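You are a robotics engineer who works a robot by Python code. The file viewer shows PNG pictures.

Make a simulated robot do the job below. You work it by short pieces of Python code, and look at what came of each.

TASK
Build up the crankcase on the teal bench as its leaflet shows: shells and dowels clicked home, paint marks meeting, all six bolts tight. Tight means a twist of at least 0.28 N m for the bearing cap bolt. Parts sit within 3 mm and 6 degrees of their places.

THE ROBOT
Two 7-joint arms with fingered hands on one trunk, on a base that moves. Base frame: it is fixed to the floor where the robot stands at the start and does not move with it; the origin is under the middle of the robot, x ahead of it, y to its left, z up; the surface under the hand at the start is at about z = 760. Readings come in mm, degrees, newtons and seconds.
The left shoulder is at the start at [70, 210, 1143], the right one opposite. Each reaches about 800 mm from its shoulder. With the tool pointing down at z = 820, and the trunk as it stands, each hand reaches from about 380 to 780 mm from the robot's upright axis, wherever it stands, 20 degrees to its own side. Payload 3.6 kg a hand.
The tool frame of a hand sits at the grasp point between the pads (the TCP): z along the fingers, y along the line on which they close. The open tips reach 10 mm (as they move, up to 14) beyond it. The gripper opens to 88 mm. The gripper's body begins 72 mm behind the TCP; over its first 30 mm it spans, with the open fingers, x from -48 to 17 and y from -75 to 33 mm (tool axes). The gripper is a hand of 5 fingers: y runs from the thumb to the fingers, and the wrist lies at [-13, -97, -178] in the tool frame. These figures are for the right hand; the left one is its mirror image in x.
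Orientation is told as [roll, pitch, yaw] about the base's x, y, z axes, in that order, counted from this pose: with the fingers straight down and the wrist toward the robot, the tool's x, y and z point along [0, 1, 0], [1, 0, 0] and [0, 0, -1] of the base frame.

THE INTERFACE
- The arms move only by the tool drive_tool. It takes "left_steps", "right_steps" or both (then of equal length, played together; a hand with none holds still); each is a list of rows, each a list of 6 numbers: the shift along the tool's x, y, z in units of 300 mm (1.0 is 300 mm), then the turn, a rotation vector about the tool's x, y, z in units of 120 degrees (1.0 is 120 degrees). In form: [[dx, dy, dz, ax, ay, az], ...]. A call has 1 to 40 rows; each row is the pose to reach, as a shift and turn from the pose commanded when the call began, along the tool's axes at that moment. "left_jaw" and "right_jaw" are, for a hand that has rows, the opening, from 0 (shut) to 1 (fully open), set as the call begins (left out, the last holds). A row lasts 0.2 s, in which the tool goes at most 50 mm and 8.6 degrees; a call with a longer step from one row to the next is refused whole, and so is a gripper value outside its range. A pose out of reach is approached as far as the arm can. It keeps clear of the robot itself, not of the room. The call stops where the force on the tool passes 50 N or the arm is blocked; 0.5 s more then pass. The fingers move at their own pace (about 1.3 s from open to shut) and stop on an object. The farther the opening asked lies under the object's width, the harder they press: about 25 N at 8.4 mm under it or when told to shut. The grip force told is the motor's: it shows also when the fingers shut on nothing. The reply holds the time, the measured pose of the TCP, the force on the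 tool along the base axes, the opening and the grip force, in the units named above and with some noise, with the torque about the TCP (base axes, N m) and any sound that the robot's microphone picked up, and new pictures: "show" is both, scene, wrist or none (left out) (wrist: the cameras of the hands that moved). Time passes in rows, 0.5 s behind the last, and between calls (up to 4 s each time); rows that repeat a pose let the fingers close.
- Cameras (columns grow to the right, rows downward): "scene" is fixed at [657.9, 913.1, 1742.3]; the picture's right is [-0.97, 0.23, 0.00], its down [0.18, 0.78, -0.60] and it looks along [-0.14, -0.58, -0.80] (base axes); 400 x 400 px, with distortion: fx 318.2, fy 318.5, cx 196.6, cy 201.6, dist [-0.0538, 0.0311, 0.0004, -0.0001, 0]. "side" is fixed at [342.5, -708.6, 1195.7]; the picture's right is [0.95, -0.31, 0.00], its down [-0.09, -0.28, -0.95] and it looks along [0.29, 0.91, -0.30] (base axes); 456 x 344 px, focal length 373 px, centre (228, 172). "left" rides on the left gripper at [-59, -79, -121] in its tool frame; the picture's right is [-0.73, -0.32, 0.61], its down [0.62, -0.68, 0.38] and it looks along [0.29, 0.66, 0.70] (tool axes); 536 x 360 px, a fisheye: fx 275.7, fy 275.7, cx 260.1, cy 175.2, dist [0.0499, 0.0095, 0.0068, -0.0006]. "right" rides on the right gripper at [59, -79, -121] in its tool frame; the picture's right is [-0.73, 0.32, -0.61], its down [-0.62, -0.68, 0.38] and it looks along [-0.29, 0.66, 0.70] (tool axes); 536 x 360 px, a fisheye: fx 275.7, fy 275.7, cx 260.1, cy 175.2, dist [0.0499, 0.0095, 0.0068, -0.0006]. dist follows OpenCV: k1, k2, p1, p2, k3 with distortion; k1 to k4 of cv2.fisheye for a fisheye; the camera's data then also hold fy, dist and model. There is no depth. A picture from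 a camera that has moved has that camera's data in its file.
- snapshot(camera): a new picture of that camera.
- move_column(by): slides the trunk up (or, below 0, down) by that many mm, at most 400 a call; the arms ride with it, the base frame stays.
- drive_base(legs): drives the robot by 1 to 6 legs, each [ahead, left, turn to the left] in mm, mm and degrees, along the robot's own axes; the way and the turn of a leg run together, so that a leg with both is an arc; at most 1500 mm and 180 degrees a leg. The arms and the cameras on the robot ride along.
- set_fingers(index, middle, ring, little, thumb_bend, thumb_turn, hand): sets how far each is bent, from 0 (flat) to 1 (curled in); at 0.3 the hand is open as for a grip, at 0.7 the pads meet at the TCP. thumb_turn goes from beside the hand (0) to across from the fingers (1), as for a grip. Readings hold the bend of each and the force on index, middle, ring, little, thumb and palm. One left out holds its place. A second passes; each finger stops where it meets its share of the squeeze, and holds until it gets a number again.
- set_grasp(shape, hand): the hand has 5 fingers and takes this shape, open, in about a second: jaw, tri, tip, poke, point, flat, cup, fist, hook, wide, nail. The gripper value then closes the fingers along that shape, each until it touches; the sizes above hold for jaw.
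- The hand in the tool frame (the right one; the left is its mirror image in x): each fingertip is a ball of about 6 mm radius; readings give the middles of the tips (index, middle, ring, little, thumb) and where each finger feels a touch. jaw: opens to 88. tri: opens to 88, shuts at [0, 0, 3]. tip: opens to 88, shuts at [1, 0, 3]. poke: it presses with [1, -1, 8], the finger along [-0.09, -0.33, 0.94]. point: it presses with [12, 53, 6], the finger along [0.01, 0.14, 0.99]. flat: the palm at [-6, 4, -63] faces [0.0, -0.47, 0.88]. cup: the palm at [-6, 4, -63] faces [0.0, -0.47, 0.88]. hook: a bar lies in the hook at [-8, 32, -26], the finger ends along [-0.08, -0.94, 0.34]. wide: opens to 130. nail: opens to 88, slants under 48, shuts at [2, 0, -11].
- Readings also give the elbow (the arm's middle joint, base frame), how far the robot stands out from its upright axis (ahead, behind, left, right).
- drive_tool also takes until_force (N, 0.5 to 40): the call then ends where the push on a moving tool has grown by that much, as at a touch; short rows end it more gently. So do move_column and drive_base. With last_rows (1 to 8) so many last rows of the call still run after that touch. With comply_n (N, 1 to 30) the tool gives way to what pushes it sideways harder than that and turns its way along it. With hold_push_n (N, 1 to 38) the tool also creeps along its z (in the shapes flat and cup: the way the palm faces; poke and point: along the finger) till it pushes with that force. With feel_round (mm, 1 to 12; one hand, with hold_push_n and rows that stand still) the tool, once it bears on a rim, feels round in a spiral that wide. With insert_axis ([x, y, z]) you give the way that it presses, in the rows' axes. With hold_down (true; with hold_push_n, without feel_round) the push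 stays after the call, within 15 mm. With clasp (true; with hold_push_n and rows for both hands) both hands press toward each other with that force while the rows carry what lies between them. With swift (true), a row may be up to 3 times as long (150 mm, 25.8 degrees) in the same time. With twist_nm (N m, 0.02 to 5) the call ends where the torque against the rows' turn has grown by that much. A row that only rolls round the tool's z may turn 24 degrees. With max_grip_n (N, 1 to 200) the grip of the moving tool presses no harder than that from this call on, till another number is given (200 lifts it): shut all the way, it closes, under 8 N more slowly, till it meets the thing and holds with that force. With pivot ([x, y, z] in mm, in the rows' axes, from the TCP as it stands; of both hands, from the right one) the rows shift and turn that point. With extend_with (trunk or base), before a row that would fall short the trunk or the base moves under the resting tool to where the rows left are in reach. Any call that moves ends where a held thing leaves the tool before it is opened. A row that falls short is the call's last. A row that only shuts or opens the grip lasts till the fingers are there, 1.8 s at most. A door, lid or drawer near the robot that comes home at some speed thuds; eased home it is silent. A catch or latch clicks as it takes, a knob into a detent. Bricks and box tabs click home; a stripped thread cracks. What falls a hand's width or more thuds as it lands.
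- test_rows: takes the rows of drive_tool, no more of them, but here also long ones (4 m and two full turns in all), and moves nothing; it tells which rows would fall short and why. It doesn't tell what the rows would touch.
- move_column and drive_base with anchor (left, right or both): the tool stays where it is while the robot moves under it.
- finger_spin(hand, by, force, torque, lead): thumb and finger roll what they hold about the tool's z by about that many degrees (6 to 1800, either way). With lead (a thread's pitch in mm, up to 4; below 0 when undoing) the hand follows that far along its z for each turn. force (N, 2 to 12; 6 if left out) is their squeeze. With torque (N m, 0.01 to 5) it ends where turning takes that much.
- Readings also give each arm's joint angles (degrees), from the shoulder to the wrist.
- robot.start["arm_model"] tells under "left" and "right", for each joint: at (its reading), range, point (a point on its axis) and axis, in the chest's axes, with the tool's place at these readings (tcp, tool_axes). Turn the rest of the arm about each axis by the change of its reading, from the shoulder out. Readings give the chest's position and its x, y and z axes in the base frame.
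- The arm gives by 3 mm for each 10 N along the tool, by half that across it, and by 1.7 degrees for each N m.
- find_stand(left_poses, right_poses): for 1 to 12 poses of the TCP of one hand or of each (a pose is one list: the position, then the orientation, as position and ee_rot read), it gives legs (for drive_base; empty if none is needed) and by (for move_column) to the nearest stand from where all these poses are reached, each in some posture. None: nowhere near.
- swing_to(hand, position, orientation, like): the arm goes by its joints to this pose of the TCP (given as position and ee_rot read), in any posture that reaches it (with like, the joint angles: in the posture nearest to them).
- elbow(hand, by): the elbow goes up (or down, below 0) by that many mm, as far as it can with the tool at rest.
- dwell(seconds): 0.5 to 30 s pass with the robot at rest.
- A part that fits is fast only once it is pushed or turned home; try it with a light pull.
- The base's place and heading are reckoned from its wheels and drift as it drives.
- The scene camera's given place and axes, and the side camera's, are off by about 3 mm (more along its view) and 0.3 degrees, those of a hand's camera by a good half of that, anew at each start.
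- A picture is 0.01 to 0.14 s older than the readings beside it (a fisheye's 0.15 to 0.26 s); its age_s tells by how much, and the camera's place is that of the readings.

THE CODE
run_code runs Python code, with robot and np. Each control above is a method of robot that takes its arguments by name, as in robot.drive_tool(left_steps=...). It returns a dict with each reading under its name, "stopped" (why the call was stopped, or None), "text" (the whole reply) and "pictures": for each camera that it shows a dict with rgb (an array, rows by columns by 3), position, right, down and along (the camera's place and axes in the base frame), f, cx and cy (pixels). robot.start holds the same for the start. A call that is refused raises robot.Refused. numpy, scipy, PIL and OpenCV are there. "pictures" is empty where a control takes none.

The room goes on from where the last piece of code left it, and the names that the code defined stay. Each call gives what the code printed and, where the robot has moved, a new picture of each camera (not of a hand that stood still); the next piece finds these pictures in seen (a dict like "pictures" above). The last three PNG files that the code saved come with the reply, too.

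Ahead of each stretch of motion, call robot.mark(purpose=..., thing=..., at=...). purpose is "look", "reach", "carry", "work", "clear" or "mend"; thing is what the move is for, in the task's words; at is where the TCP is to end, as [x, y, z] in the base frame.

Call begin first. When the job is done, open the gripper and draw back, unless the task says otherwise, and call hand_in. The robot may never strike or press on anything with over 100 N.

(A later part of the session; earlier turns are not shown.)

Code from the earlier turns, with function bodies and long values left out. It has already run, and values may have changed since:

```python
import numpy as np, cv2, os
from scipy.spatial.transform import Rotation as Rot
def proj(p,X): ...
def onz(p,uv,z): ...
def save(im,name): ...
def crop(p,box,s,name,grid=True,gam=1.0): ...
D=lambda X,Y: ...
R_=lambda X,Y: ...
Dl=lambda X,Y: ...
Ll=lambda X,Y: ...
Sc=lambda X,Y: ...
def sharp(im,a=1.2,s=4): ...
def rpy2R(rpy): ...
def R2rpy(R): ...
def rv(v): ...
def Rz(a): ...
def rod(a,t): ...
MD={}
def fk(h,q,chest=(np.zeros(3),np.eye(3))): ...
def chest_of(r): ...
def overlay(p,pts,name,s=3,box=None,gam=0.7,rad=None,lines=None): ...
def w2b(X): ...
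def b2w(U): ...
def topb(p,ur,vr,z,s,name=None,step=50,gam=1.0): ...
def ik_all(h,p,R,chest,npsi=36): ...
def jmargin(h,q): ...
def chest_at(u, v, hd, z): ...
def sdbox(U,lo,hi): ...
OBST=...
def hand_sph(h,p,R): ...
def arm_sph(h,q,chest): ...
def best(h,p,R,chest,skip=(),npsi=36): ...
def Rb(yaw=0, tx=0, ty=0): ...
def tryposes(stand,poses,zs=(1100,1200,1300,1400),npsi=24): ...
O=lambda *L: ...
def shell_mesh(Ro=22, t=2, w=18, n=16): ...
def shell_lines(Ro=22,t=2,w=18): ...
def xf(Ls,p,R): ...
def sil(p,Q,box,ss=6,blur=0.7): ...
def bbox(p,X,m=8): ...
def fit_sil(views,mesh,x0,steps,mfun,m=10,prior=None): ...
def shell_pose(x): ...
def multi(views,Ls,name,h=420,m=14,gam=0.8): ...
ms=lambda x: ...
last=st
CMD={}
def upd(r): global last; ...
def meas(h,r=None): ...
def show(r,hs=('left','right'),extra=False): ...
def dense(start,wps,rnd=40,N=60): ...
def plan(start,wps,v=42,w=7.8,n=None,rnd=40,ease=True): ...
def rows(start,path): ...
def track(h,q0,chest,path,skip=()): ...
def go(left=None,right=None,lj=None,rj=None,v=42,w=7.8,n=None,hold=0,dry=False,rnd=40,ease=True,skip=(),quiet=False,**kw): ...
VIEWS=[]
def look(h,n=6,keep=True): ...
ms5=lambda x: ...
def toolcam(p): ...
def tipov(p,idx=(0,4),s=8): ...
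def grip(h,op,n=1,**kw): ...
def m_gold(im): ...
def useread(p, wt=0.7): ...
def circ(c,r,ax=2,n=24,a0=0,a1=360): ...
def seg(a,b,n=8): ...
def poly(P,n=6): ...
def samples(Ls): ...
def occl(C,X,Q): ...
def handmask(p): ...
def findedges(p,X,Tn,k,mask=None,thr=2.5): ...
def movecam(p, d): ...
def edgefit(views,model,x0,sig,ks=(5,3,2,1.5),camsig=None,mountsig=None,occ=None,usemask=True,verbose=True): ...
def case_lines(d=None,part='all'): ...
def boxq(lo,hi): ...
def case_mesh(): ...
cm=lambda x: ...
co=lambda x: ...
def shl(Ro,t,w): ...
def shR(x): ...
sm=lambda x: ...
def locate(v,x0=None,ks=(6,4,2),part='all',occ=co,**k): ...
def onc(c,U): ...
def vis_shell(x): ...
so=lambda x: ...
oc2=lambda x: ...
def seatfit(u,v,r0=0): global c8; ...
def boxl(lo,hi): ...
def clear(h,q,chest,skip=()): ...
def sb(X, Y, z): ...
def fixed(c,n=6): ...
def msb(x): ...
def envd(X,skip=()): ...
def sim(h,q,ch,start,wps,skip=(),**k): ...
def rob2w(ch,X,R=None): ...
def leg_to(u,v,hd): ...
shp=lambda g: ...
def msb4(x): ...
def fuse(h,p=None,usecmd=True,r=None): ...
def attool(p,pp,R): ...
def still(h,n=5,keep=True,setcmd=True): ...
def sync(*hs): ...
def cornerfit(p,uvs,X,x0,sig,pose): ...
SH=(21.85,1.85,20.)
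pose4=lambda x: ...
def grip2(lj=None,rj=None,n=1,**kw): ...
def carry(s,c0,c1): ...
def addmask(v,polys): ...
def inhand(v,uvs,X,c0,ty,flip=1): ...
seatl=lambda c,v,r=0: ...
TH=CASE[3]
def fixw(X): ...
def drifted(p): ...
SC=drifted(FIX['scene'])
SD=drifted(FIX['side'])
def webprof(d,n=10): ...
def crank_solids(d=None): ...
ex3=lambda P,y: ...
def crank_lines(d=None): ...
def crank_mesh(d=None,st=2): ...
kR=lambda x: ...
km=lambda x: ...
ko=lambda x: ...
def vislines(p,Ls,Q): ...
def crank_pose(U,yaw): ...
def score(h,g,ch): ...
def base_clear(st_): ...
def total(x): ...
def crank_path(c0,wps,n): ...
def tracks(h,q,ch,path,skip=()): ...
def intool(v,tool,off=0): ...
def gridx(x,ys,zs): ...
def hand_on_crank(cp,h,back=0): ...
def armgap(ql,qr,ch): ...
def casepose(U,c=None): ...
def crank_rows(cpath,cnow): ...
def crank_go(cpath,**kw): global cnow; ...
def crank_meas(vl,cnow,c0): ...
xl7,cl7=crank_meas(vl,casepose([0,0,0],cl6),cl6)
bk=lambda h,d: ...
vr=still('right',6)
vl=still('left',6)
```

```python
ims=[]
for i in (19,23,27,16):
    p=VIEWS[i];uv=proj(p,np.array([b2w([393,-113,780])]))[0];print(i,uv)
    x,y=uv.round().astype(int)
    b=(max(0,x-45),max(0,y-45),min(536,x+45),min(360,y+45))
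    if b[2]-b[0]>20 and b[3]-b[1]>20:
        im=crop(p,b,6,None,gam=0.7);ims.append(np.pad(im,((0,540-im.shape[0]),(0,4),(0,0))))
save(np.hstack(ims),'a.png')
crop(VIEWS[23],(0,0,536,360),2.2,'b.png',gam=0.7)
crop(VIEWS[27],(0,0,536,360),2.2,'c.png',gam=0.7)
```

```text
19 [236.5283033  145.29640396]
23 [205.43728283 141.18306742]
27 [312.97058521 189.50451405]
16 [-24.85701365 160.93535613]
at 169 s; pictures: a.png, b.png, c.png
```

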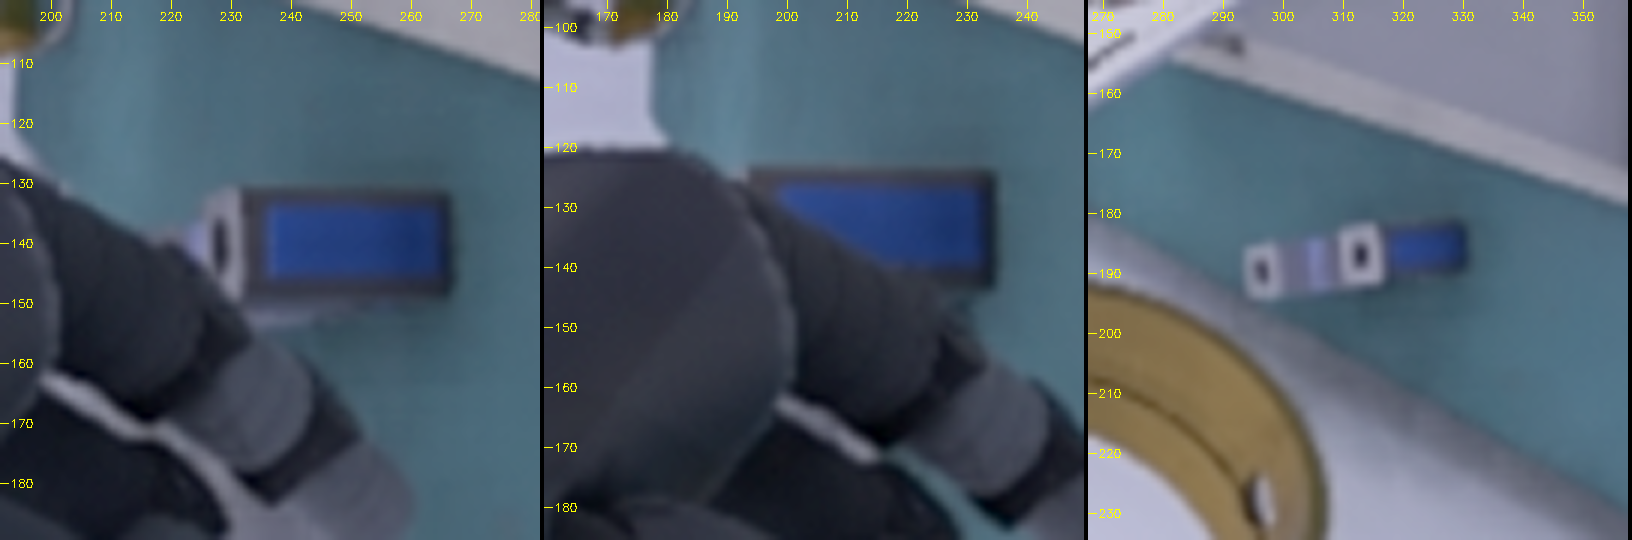

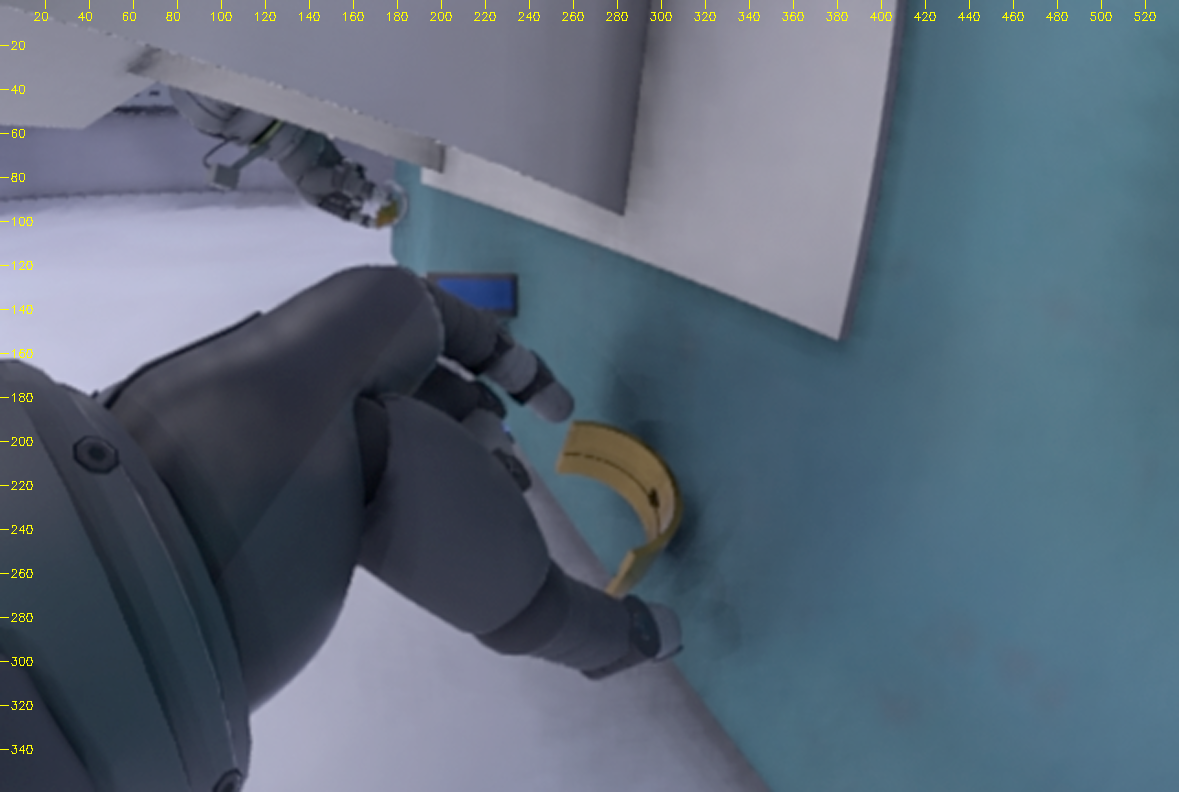

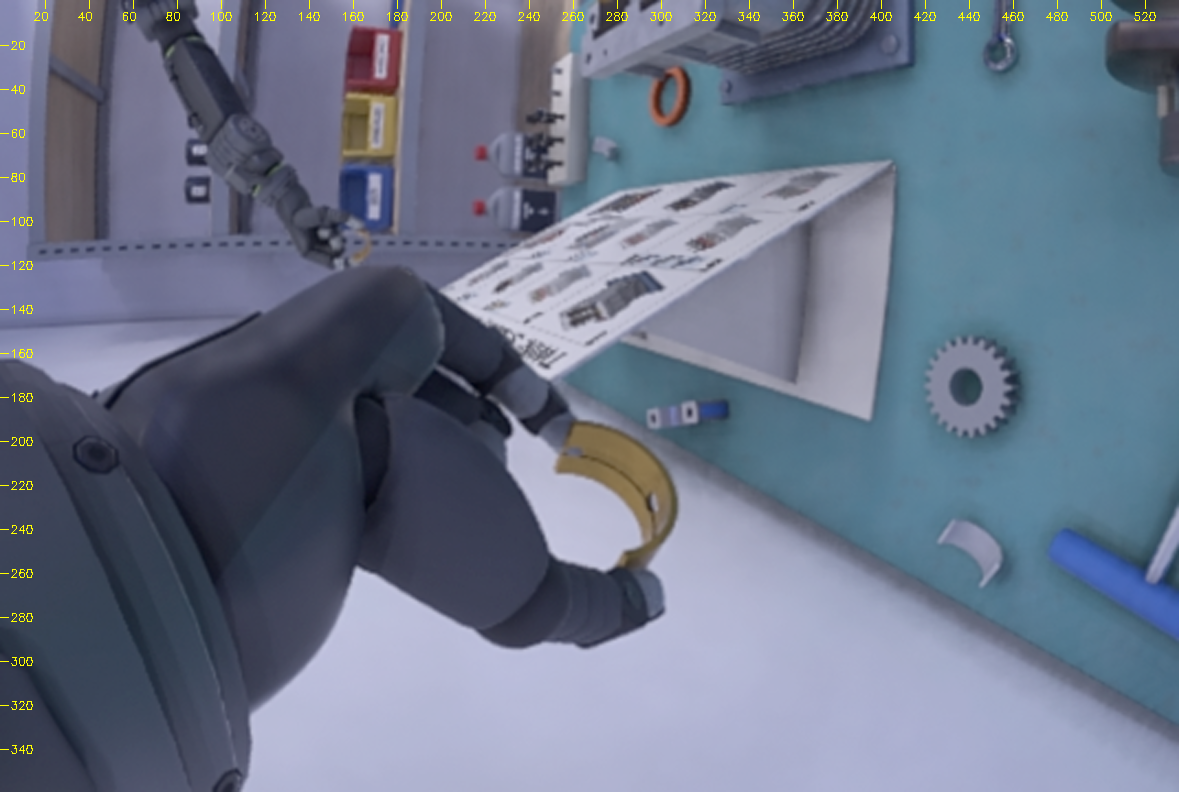

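```python
def crops(views,U,r,name,sz=400,gam=0.7,ncol=4):
    ims=[]
    for p in views:
        X=b2w(U);d=np.linalg.norm(X-p['position'])
        if (X-p['position'])@p['along']<0: continue
        uv=proj(p,X[None])[0];k=max(8,int(r*p['f']/d));x,y=uv.round().astype(int);H,W=p['rgb'].shape[:2]
        if not(0<x<W and 0<y<H): continue
        b=(max(0,x-k),max(0,y-k),min(W,x+k),min(H,y+k))
        im=crop(p,b,sz/(2*k),None,gam=gam);im=np.pad(im,((0,max(0,sz+2-im.shape[0])),(0,max(0,sz+2-im.shape[1])),(0,0)))[:sz+2,:sz+2].copy()
        cv2.putText(im,str(p.get('id','')),(sz-50,sz-10),0,.7,(255,0,0),2);ims.append(im)
    while len(ims)%ncol: ims.append(ims[0]*0)
    save(np.vstack([np.hstack(ims[i:i+ncol]) for i in range(0,len(ims),ncol)]),name)
for i,p in enumerate(VIEWS): p['id']=i
crops([VIEWS[i] for i in (0,1,3,4,5,38,53,57,61)]+[SD],[-25,-325,780],60,'a.png')
crops([VIEWS[i] for i in (1,3,4,16,18,28,38,20)]+[SD,SC],[218,-412,780],60,'b.png')
```

```text
at 169 s; pictures: a.png, b.png
```

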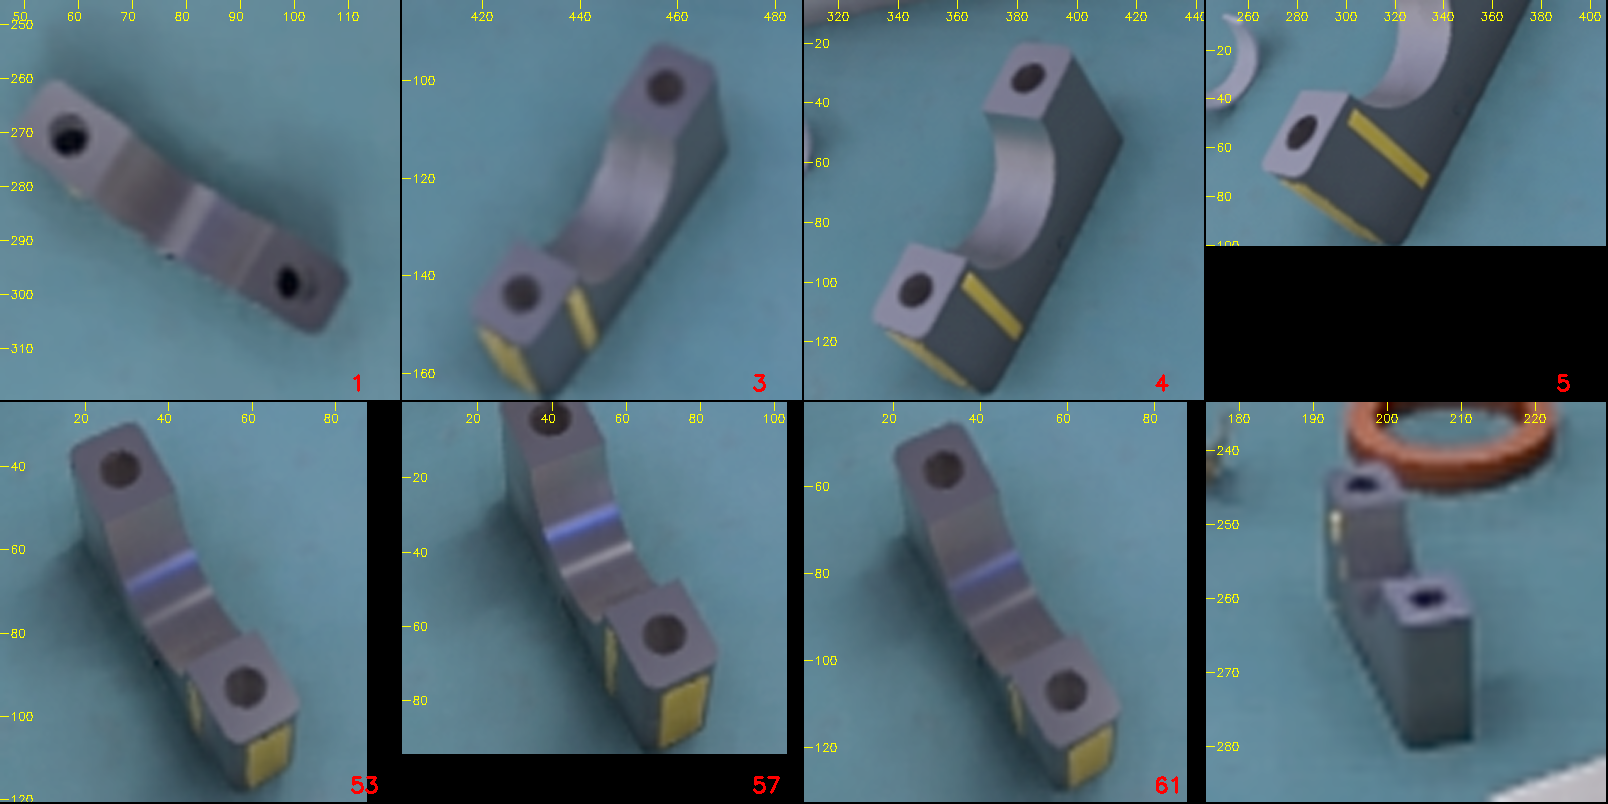

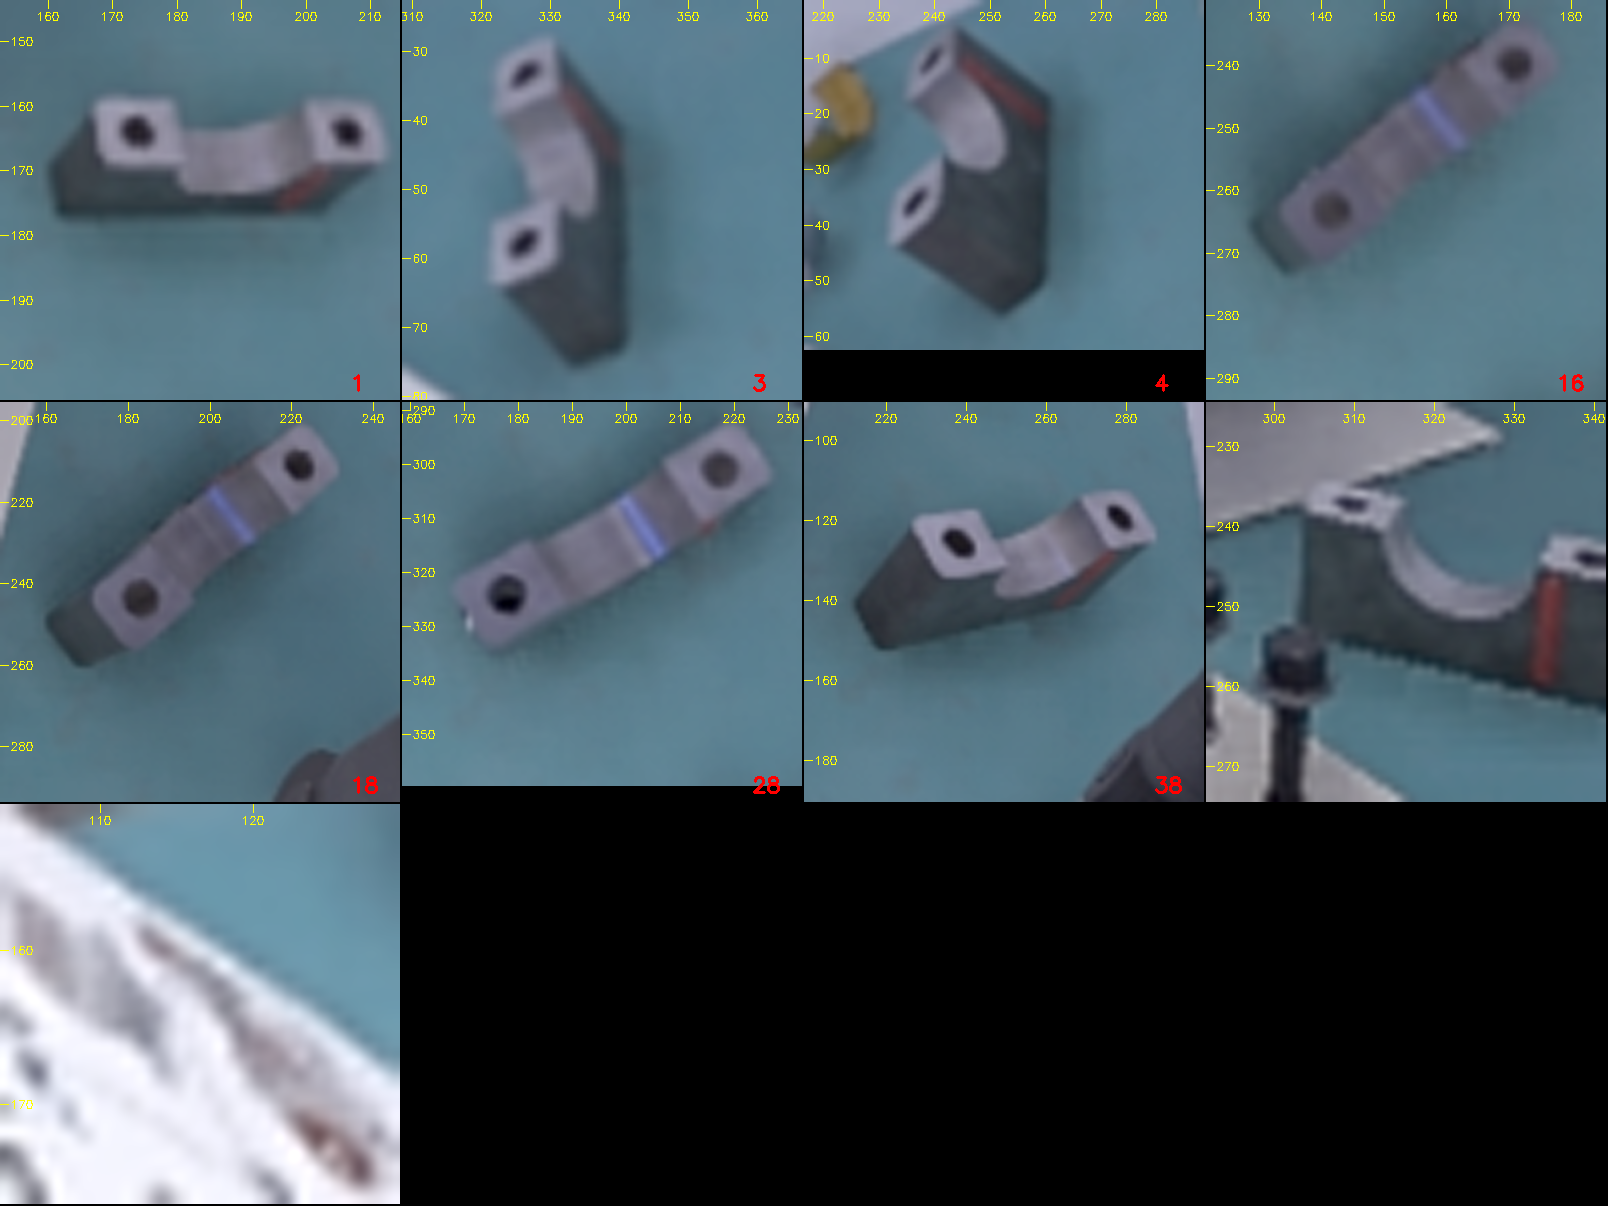

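```python
CP=np.array([46.5,10.2,38,21.85,34,4.6,3.0])  # half length, half thickness, height, bore r, hole u, hole r, corner r
def cap_lines(d=None,shell=False):
    L,T,H,Rr,hb,rh,rc=CP if d is None else d;Ls=[]
    for s in (-1,1):
        for t in (-1,1):
            Ls.append(seg([s*(Rr+1),t*T,0],[s*(L-rc),t*T,0],6))
            Ls.append(seg([s*(L-.3*rc),t*(T-.3*rc),2],[s*(L-.3*rc),t*(T-.3*rc),H-2],6)) if False else None
        Ls.append(seg([s*L,-T+rc,0],[s*L,T-rc,0],5));Ls.append(seg([s*L,-T+rc,H],[s*L,T-rc,H],5))
        Ls.append(circ([s*hb,0,0],rh,n=14));Ls.append(circ([s*hb,0,H],rh,n=14))
        Ls.append(seg([-L+rc,s*T,H],[L-rc,s*T,H],18))
        Ls.append(circ([0,s*T,0],Rr,1,16,4,176))
    return Ls
def cap_mesh(d=None):
    L,T,H,Rr,hb,rh,rc=CP if d is None else d;e=.25
    Q=[boxq([Rr,-T+e,e],[L-e,T-e,H-e]),boxq([-L+e,-T+e,e],[-Rr,T-e,H-e])]
    a=np.radians(np.linspace(0,180,9));x=(Rr+.5)*np.cos(a);z=(Rr+.5)*np.sin(a);T-=e;H-=e;q=[]
    for i in range(8):
        for t in (-T,T): q.append([[x[i],t,z[i]],[x[i+1],t,z[i+1]],[x[i+1],t,H],[x[i],t,H]])
        q.append([[x[i],-T,z[i]],[x[i+1],-T,z[i+1]],[x[i+1],T,z[i+1]],[x[i],T,z[i]]])
    q.append([[-Rr,-T,H],[Rr,-T,H],[Rr,T,H],[-Rr,T,H]])
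    return np.concatenate(Q+[np.array(q)])
# cap lying on its back: x=(u,v,z of the bench,yaw of the cap's +x [away from the mark]),dims
def capb(x):
    d=x[4:] if len(x)>4 else CP
    return b2w([x[0],x[1],x[2]+d[2]]),Rz(TH+x[3])@rv([180,0,0])
cbl=lambda x:xf(cap_lines(x[4:] if len(x)>4 else None),*capb(x))
cbo=lambda x:cap_mesh(x[4:] if len(x)>4 else None)@capb(x)[1].T+capb(x)[0]
# starting guesses from the holes
def cap0(p,uv_mark,uv_other):
    a=w2b(onz(p,uv_mark,798));b=w2b(onz(p,uv_other,798));d=b-a;return np.r_[(a+b)[:2]/2,760,np.degrees(np.arctan2(d[1],d[0]))],np.linalg.norm(d)
y0,dd=cap0(VIEWS[61],(59.5,107),(31.5,56.5));print(y0,dd)
y4,dd=cap0(VIEWS[4],(345.5,103),(383.5,31.5));print(y4,dd)
r0,dd=cap0(VIEWS[18],(222,210.5),(183,243.5));print(r0,dd)
b0,dd=cap0(VIEWS[27],(313,187),(296.3,189.7));print(b0,dd)
sg=[3,3,1,2,1,.5,1,.3,.3,.3,0]
xy,_,_=edgefit([VIEWS[4],VIEWS[3]],cbl,np.r_[y4,CP],sg,ks=(4,3,2),occ=cbo,camsig=[.7,.1])
xy2,_,_=edgefit([VIEWS[53],VIEWS[57],VIEWS[61]],cbl,np.r_[y0,CP],sg,ks=(4,3,2),occ=cbo,camsig=[.7,.1])
xr_,_,_=edgefit([VIEWS[18],VIEWS[28],VIEWS[38]],cbl,np.r_[r0,CP],sg,ks=(4,3,2),occ=cbo,camsig=[.7,.1])
p=VIEWS[4];overlay(p,None,'a.png',7,box=(320,10,430,150),lines=vislines(p,cbl(xy),cbo(xy)))
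```

```text
[ -27.27338703 -321.21817436  760.         -100.53816411] 67.86967424104924
[ -26.26597613 -320.01250345  760.         -100.54748346] 68.57477589016669
[ 236.30859328 -414.75694877  760.          121.35404401] 68.71251478439221
[ 391.57897024 -122.22325865  760.          -69.64852311] 70.36698832814508
fit [ -27.74 -319.47  759.88 -100.43   45.68   10.13   39.09   21.74   33.95
    5.1     3.  ] sd [0.75 0.74 0.85 0.19 0.25 0.11 0.33 0.17 0.18 0.12 0.  ] [(114, 0.1), (114, 0.07)]
fit [ -26.91 -321.14  760.21 -100.43   46.28   10.09   37.92   21.89   34.15
    5.28    3.  ] sd [0.6  0.69 0.92 0.15 0.25 0.08 0.65 0.22 0.17 0.1  0.  ] [(110, 0.12), (97, 0.13), (113, 0.1)]
fit [ 235.44 -414.26  759.76  121.28   46.19   10.16   39.22   21.82   34.
    5.08    3.  ] sd [0.64 0.63 0.83 0.17 0.25 0.09 0.46 0.24 0.17 0.12 0.  ] [(113, 0.16), (117, 0.13), (109, 0.13)]
at 169 s; pictures: a.png
```

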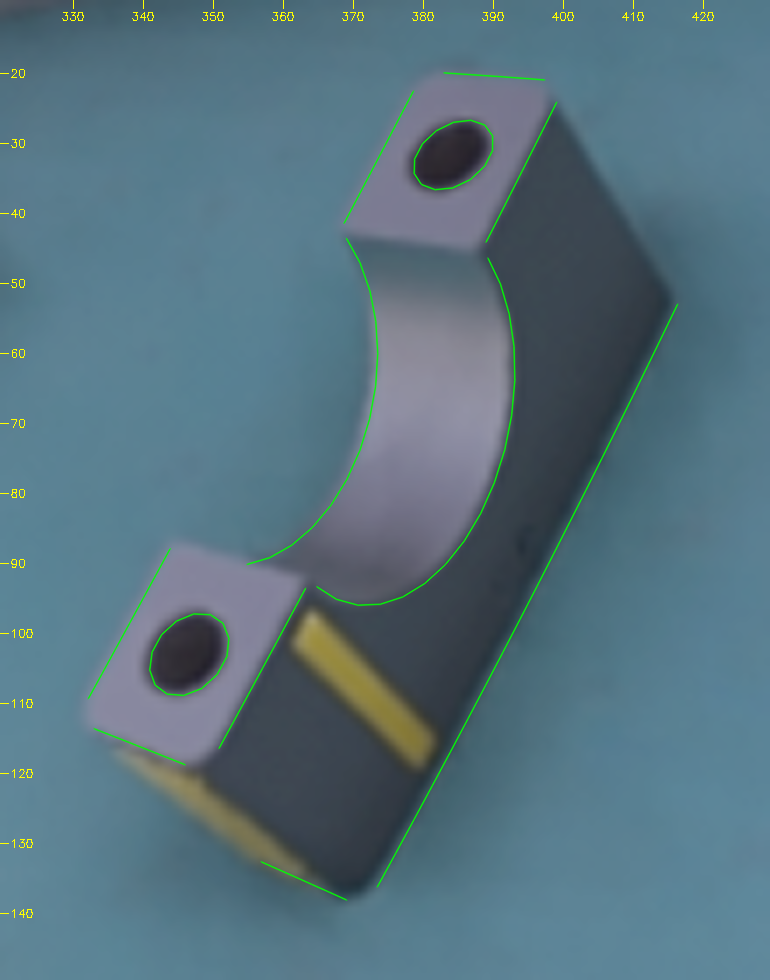

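```python
CP=np.array([46.1,10.12,38.5,21.85,34,5.15,3.0])
vb=[VIEWS[i] for i in (27,19,44,46)]+[SC]
xb_,_,_=edgefit(vb,cbl,[392,-119,760,-69.6],[5,6,.5,3],ks=(4,3,2),occ=cbo,camsig=[.7,.1],usemask=False)
multi(vb,cbl(xb_),'a.png',h=300)
crops([VIEWS[i] for i in (1,3,4,5,6,28,38,62)]+[SD,SC],[95,-355,772],40,'b.png')
crops([VIEWS[i] for i in (1,16,18,20,24,28)]+[SD,SC],[370,-410,772],40,'c.png')
```

```text
fit [ 390.97 -116.79  760.2   -69.45] sd [0.68 1.18 0.45 0.22] [(104, 0.2), (77, 0.38), (105, 0.24), (105, 0.15), (111, 0.17)]
at 169 s; pictures: a.png, b.png, c.png
```

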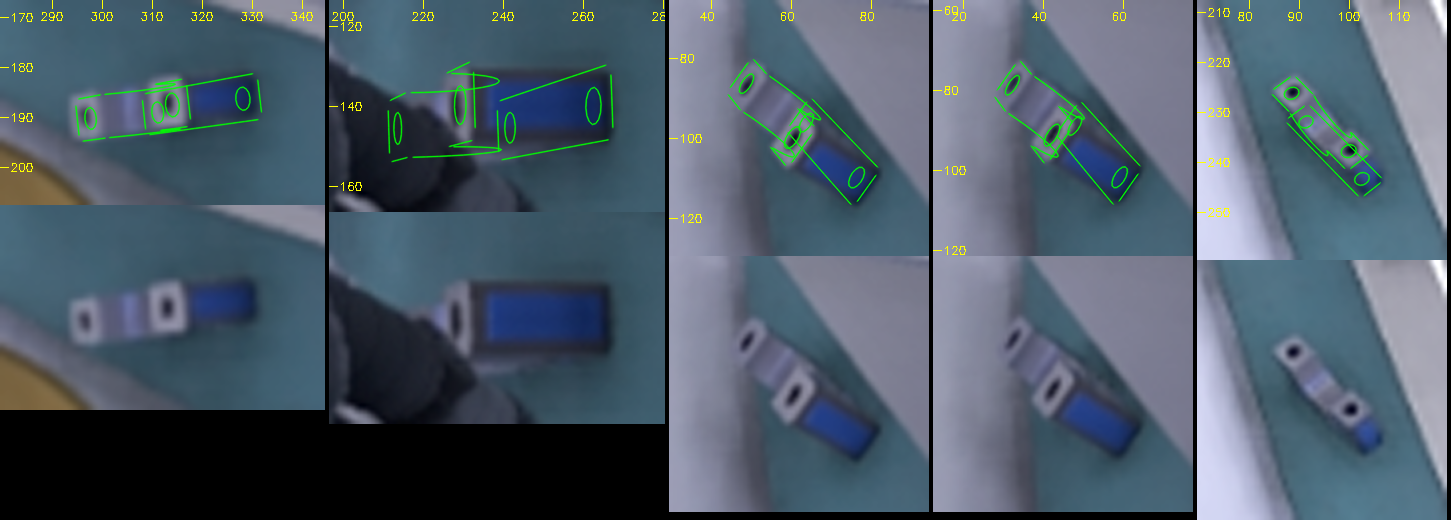

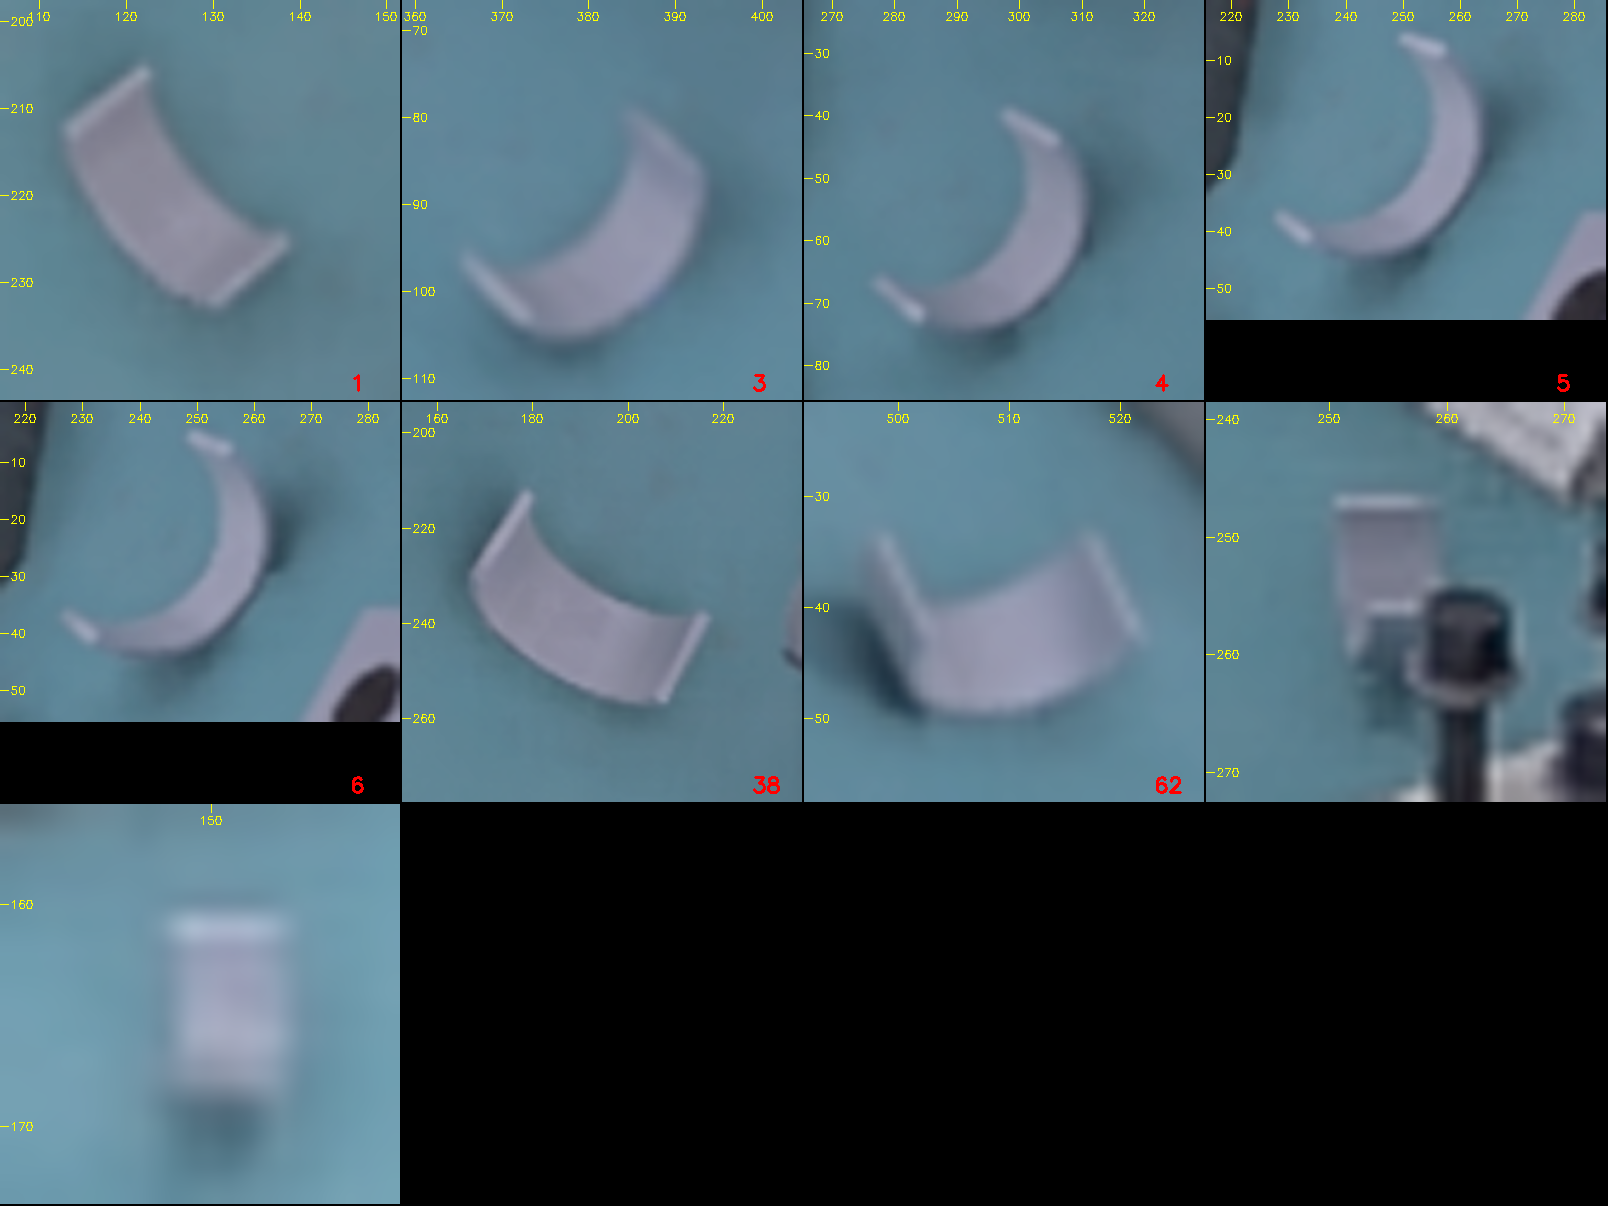

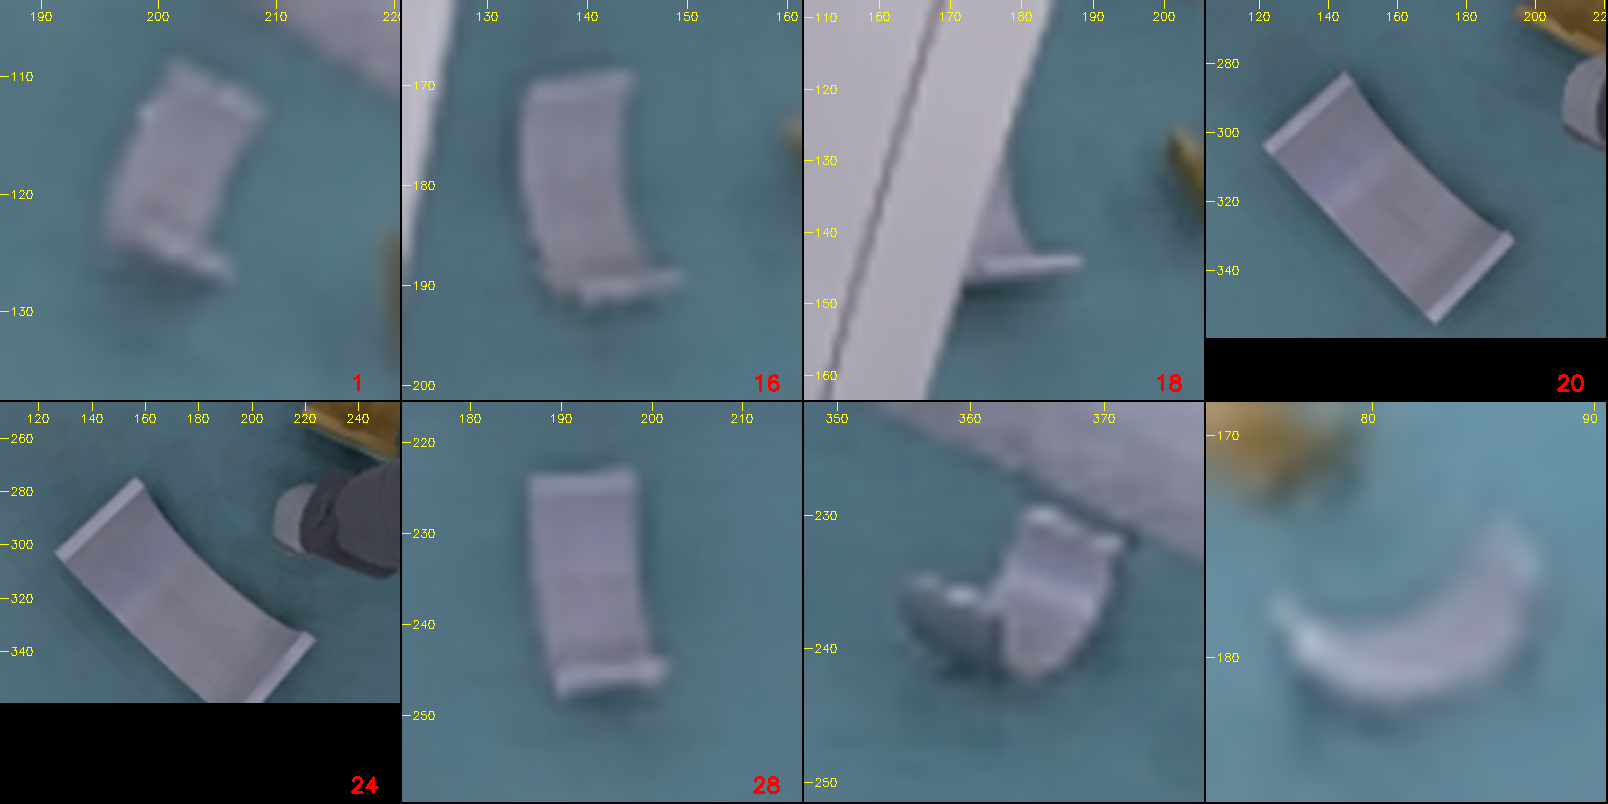

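```python
def shb(x):
    d=x[5:] if len(x)>5 else SH
    return b2w([x[0],x[1],x[2]+d[0]]),Rz(TH+x[3])@rv([0,x[4],0])
sbl=lambda x:xf(shl(*(x[5:] if len(x)>5 else SH)),*shb(x))
sbo=lambda x:shell_mesh(*(np.array(x[5:] if len(x)>5 else SH)-[.2,.4,.4]))@shb(x)[1].T+shb(x)[0]
def sh0(p,uva,uvb):
    a=w2b(onz(p,uva,781.8));b=w2b(onz(p,uvb,781.8));d=b-a;print('len',np.linalg.norm(d).round(1));return np.r_[(a+b)[:2]/2,760,np.degrees(np.arctan2(d[1],d[0])),0]
s1=sh0(VIEWS[38],(173,222),(212,247));s2=sh0(VIEWS[20],(134,294),(182,343));print(s1,s2)
sg=[3,3,.7,3,3,.5,.3,1]
xs1,_,_=edgefit([VIEWS[38],VIEWS[62],VIEWS[1]],sbl,np.r_[s1,SH],sg,ks=(3,2,1.5),occ=sbo,camsig=[.7,.1])
xs2,_,_=edgefit([VIEWS[20],VIEWS[24],VIEWS[28]],sbl,np.r_[s2,SH],sg,ks=(3,2,1.5),occ=sbo,camsig=[.7,.1],usemask=False)
crops([VIEWS[i] for i in (0,15,17,27,43,54,60,62)]+[SC],[395,216,772],40,'a.png')
multi([VIEWS[38]],sbl(xs1),'b.png');multi([VIEWS[20]],sbl(xs2),'c.png')
```

```text
len 41.0
len 41.6
[  93.02020455 -349.69881972  760.         -113.97198464    0.        ] [ 371.06214866 -407.08351526  760.         -170.7293188     0.        ]
fit [  94.36 -349.67  759.88 -115.42    2.16   21.74    0.79   20.22] sd [0.63 0.67 0.65 0.47 1.18 0.17 0.18 0.2 ] [(116, 0.26), (103, 0.19), (116, 0.18)]
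fit [ 371.53 -407.27  759.92 -170.43    1.76   21.53    1.52   20.32] sd [0.52 0.48 0.67 0.19 2.32 0.16 0.21 0.12] [(103, 0.07), (87, 0.11), (111, 0.23)]
at 169 s; pictures: a.png, b.png, c.png
```

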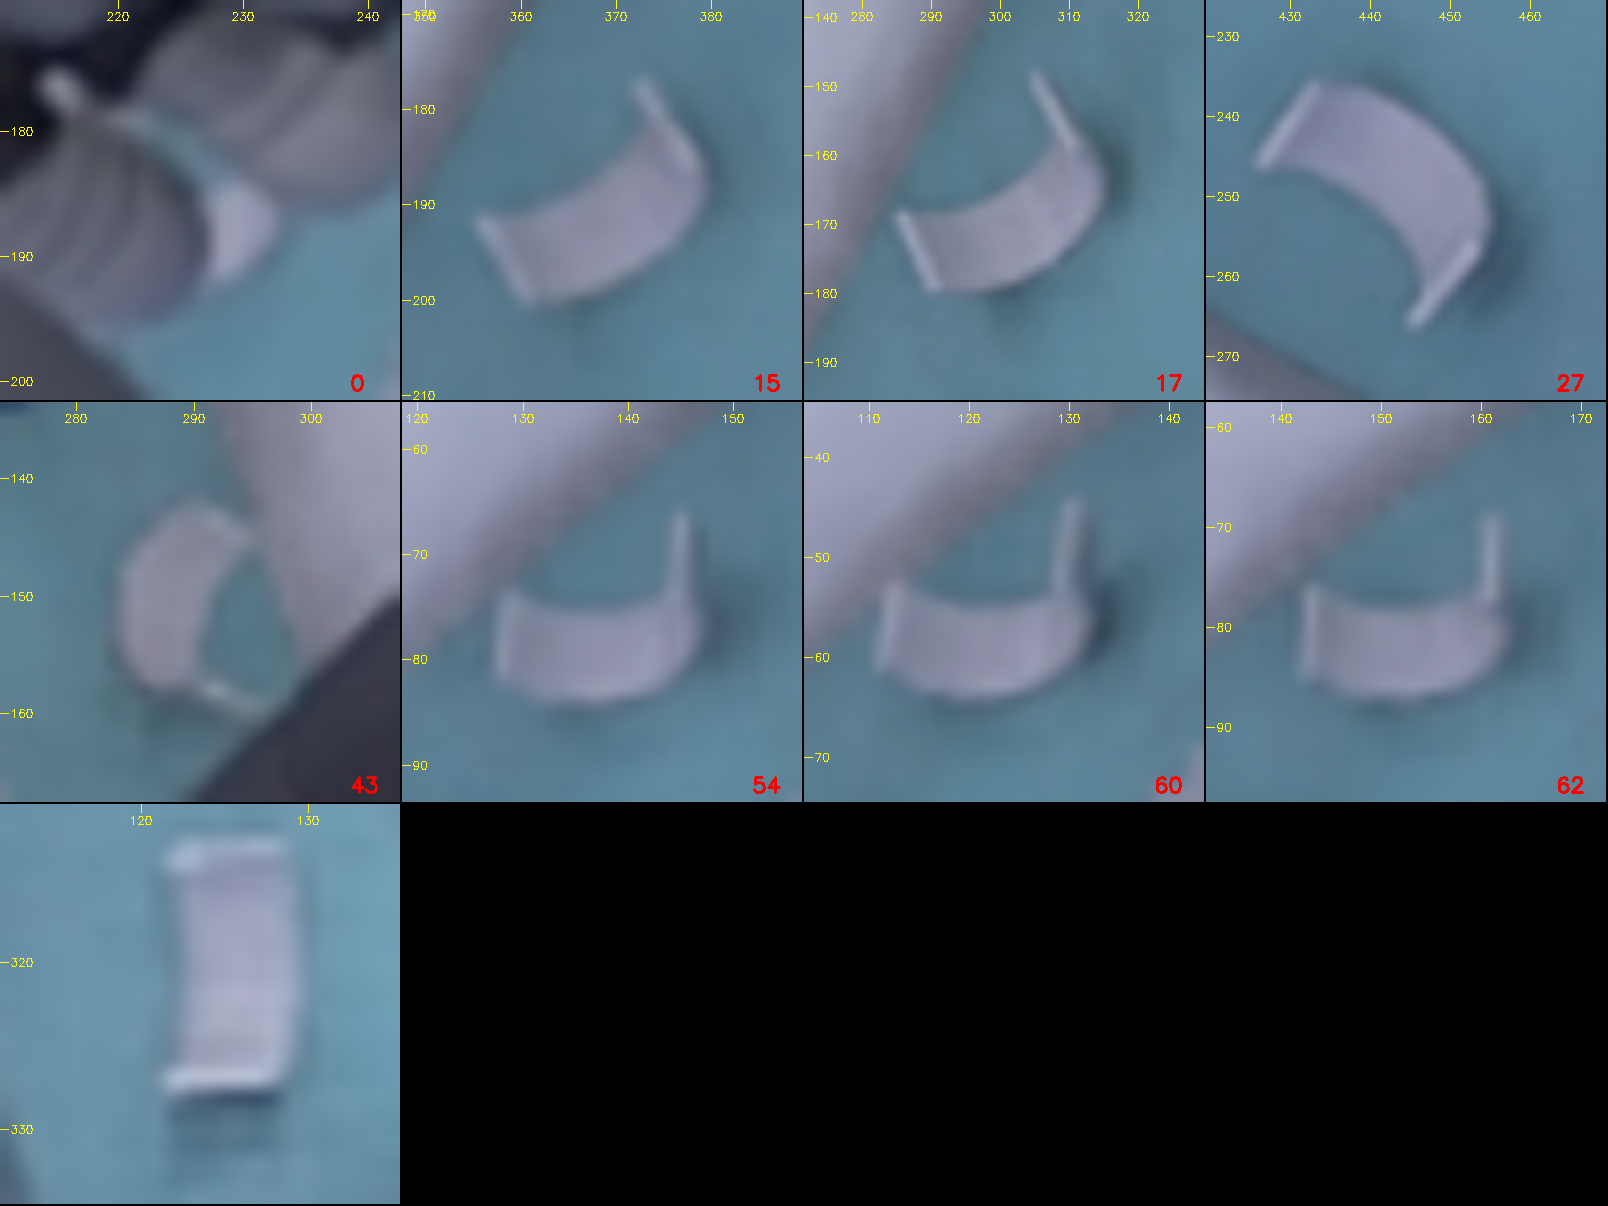

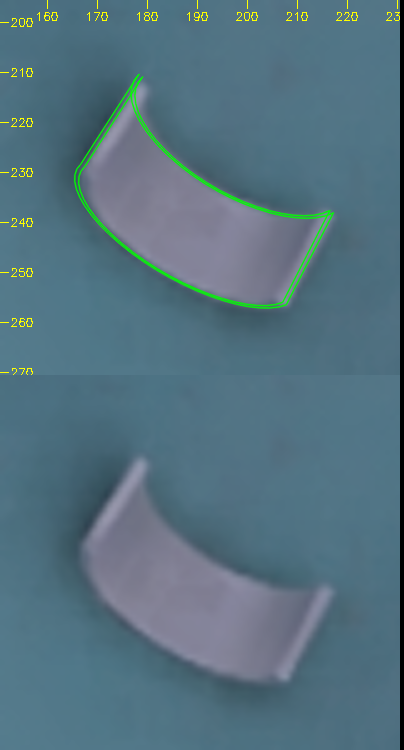

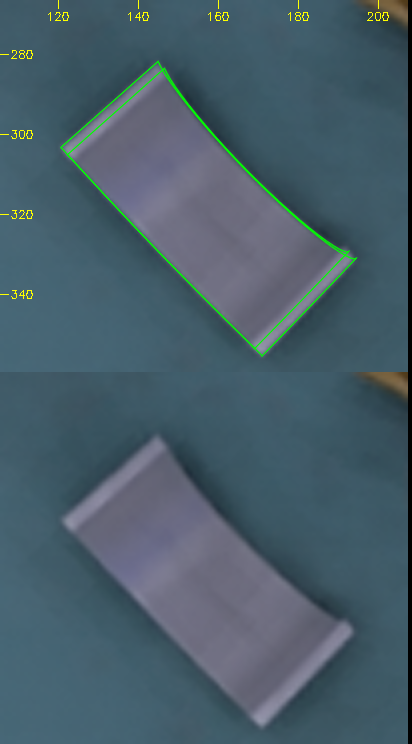

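```python
s3=sh0(VIEWS[17],(287.5,174),(307.5,153.5))
xs3,_,_=edgefit([VIEWS[i] for i in (15,17,27,62)],sbl,s3,[3,3,.5,3,2],ks=(3,2,1.5),occ=sbo,camsig=[.7,.1],usemask=False)
XB=xb_.copy();XY=np.array([-27.2,-320.5,760,-100.4]);XR=np.array([235.4,-414.3,760,121.3])
OBST['crank']=([-60,275,760],[175,385,835])
OBST['case']=([-86,-86,760],[86,86,934]);OBST['crk']=([-50,-65,930],[50,65,968]);OBST['crk2']=([-25,-124,905],[25,108,955])
def fkb(h,Q,chest):
    m=MD[h];n=len(Q);R=np.tile(chest[1],(n,1,1));t=np.tile(np.array(chest[0],float),(n,1));P=[]
    for i in range(7):
        P.append(R@m['pt'][i]+t)
        Ri=Rot.from_rotvec(np.outer(np.radians(Q[:,i]-m['at'][i]),m['ax'][i]/np.linalg.norm(m['ax'][i]))).as_matrix()
        t=t+np.einsum('nij,nj->ni',R,m['pt'][i]-Ri@m['pt'][i]);R=R@Ri
    return R@m['tcp']+t,R@m['T'],np.stack(P,1)
def armclear(h,Q,chest,skip=()):
    p,R,P=fkb(h,Q,chest);t=np.linspace(0,1,7)[None,:,None]
    X=np.concatenate([P[:,1,None]+(P[:,3]-P[:,1])[:,None]*t[:,2:],P[:,4,None]+(P[:,5]-P[:,4])[:,None]*t],1);r=np.array([52,52,52,55,62]+[50]*7,float)
    n=len(Q);D=envd(X.reshape(-1,3),skip);c=np.min([v.reshape(n,-1)-r for v in D.values()],0).min(1)
    Xc=(X[:,4:]-chest[0])@chest[1]
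    s=np.min([sdbox(Xc,[-20,-130,-175],[145,130,80]),sdbox(Xc,[-200,-100,-1000],[-75,100,100]),sdbox(Xc,[-20,-80,100],[150,80,380])],0)-r[4:]
    return np.minimum(c,s.min(1))
def handclear(h,p,R,skip=(),chest=None):
    X,r=hand_sph(h,p,R);D={k:(v-r).min() for k,v in envd(X,skip).items()}
    if chest is not None:
        Xc=(X-chest[0])@chest[1];D['self']=min((sdbox(Xc,[-20,-130,-175],[145,130,80])-r).min(),(sdbox(Xc,[-200,-100,-1000],[-75,100,100])-r).min())
    k=min(D,key=D.get);return D[k],k
def bestb(h,p,R,chest,skip=(),npsi=24):
    Q=ik_all(h,p,R,chest,npsi)
    if not len(Q): return (-99,0,0,None)
    c=armclear(h,Q,chest,skip);m=jmargin(h,Q);m=np.minimum(m,Q[:,3]-12);sc=np.minimum(np.minimum(c,50)/2,np.minimum(m,25));sc=sc+.02*(np.minimum(c,50)/2+np.minimum(m,25));i=sc.argmax()
    return (round(sc[i],1),round(c[i]),round(m[i]),Q[i].round())
G=[]
for nm,yaws,z in (('len',(XB[3],XB[3]+180),782),('thk',(XB[3]+90,XB[3]-90),773)):
    for yw in yaws:
        for tx in (-30,-15,0,15,30):
            for ty in (-60,-45,-30,-15,0,15,30,45,60):
                R=Rb(yw,tx,ty);p=b2w([XB[0],XB[1],z])
                for h in ('left','right'):
                    c,k=handclear(h,p,R)
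                    if c>6: G.append((h,nm,round(yw),tx,ty,round(c),k,p,R))
print(len(G))
for g in G: print(g[:7],w2b(g[7]+g[8]@[-13 if g[0]=='right' else 13,-97,-178]).round())
```

```text
len 40.9
fit [ 3.9414e+02  2.1369e+02  7.6016e+02 -1.1039e+02  2.1000e-01] sd [0.7  0.56 0.47 0.63 1.09] [(95, 0.21), (92, 0.39), (96, 0.25), (93, 0.35)]
14
('left', 'len', -69, 0, 0, 9, 'wall') [369. -21. 960.]
('right', 'len', -69, 0, 0, 9, 'wall') [345. -31. 960.]
('left', 'len', -69, 15, 15, 6, 'leaf') [343. -83. 976.]
('left', 'len', -69, 30, 15, 13, 'wall') [ 361. -132.  982.]
('right', 'len', 111, 15, -15, 11, 'sup2') [ 377. -174.  976.]
('right', 'len', 111, 30, -15, 17, 'leaf') [ 358. -125.  982.]
('left', 'thk', 21, 15, 0, 9, 'leaf') [ 342. -121.  970.]
('left', 'thk', 21, 15, 15, 7, 'wall') [ 357. -165.  967.]
('left', 'thk', 21, 30, -15, 7, 'wall') [371. -62. 967.]
('left', 'thk', -159, 30, 0, 8, 'wall') [ 391. -131.  976.]
('right', 'thk', -159, 30, 0, 8, 'wall') [ 382. -106.  976.]
('left', 'thk', -159, 30, 15, 18, 'bench') [376. -87. 973.]
('right', 'thk', -159, 30, 15, 12, 'bench') [370. -62. 967.]
('left', 'thk', -159, 30, 30, 15, 'bench') [367. -43. 961.]
at 169 s; pictures: none, as the robot has not moved
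```

```python
def LB(*P): return [seg(b2w(P[i]),b2w(P[i+1]),12) for i in range(len(P)-1)]
env=LB([148,101,762],[299,101,1023],[299,-325,1023],[148,-325,762],[148,101,762],[340,101,762],[340,-325,762])+LB([200,17,762],[335,17,762],[335,17,900],[200,17,900])+LB([442,-500,760],[442,500,760])
overlay(VIEWS[46],None,'a.png',4,box=(0,0,260,200),lines=env)
overlay(VIEWS[19],None,'b.png',2.2,lines=env)
overlay(SC,None,'c.png',6,box=(50,120,210,300),lines=env)
```

```text
at 169 s; pictures: a.png, b.png, c.png
```

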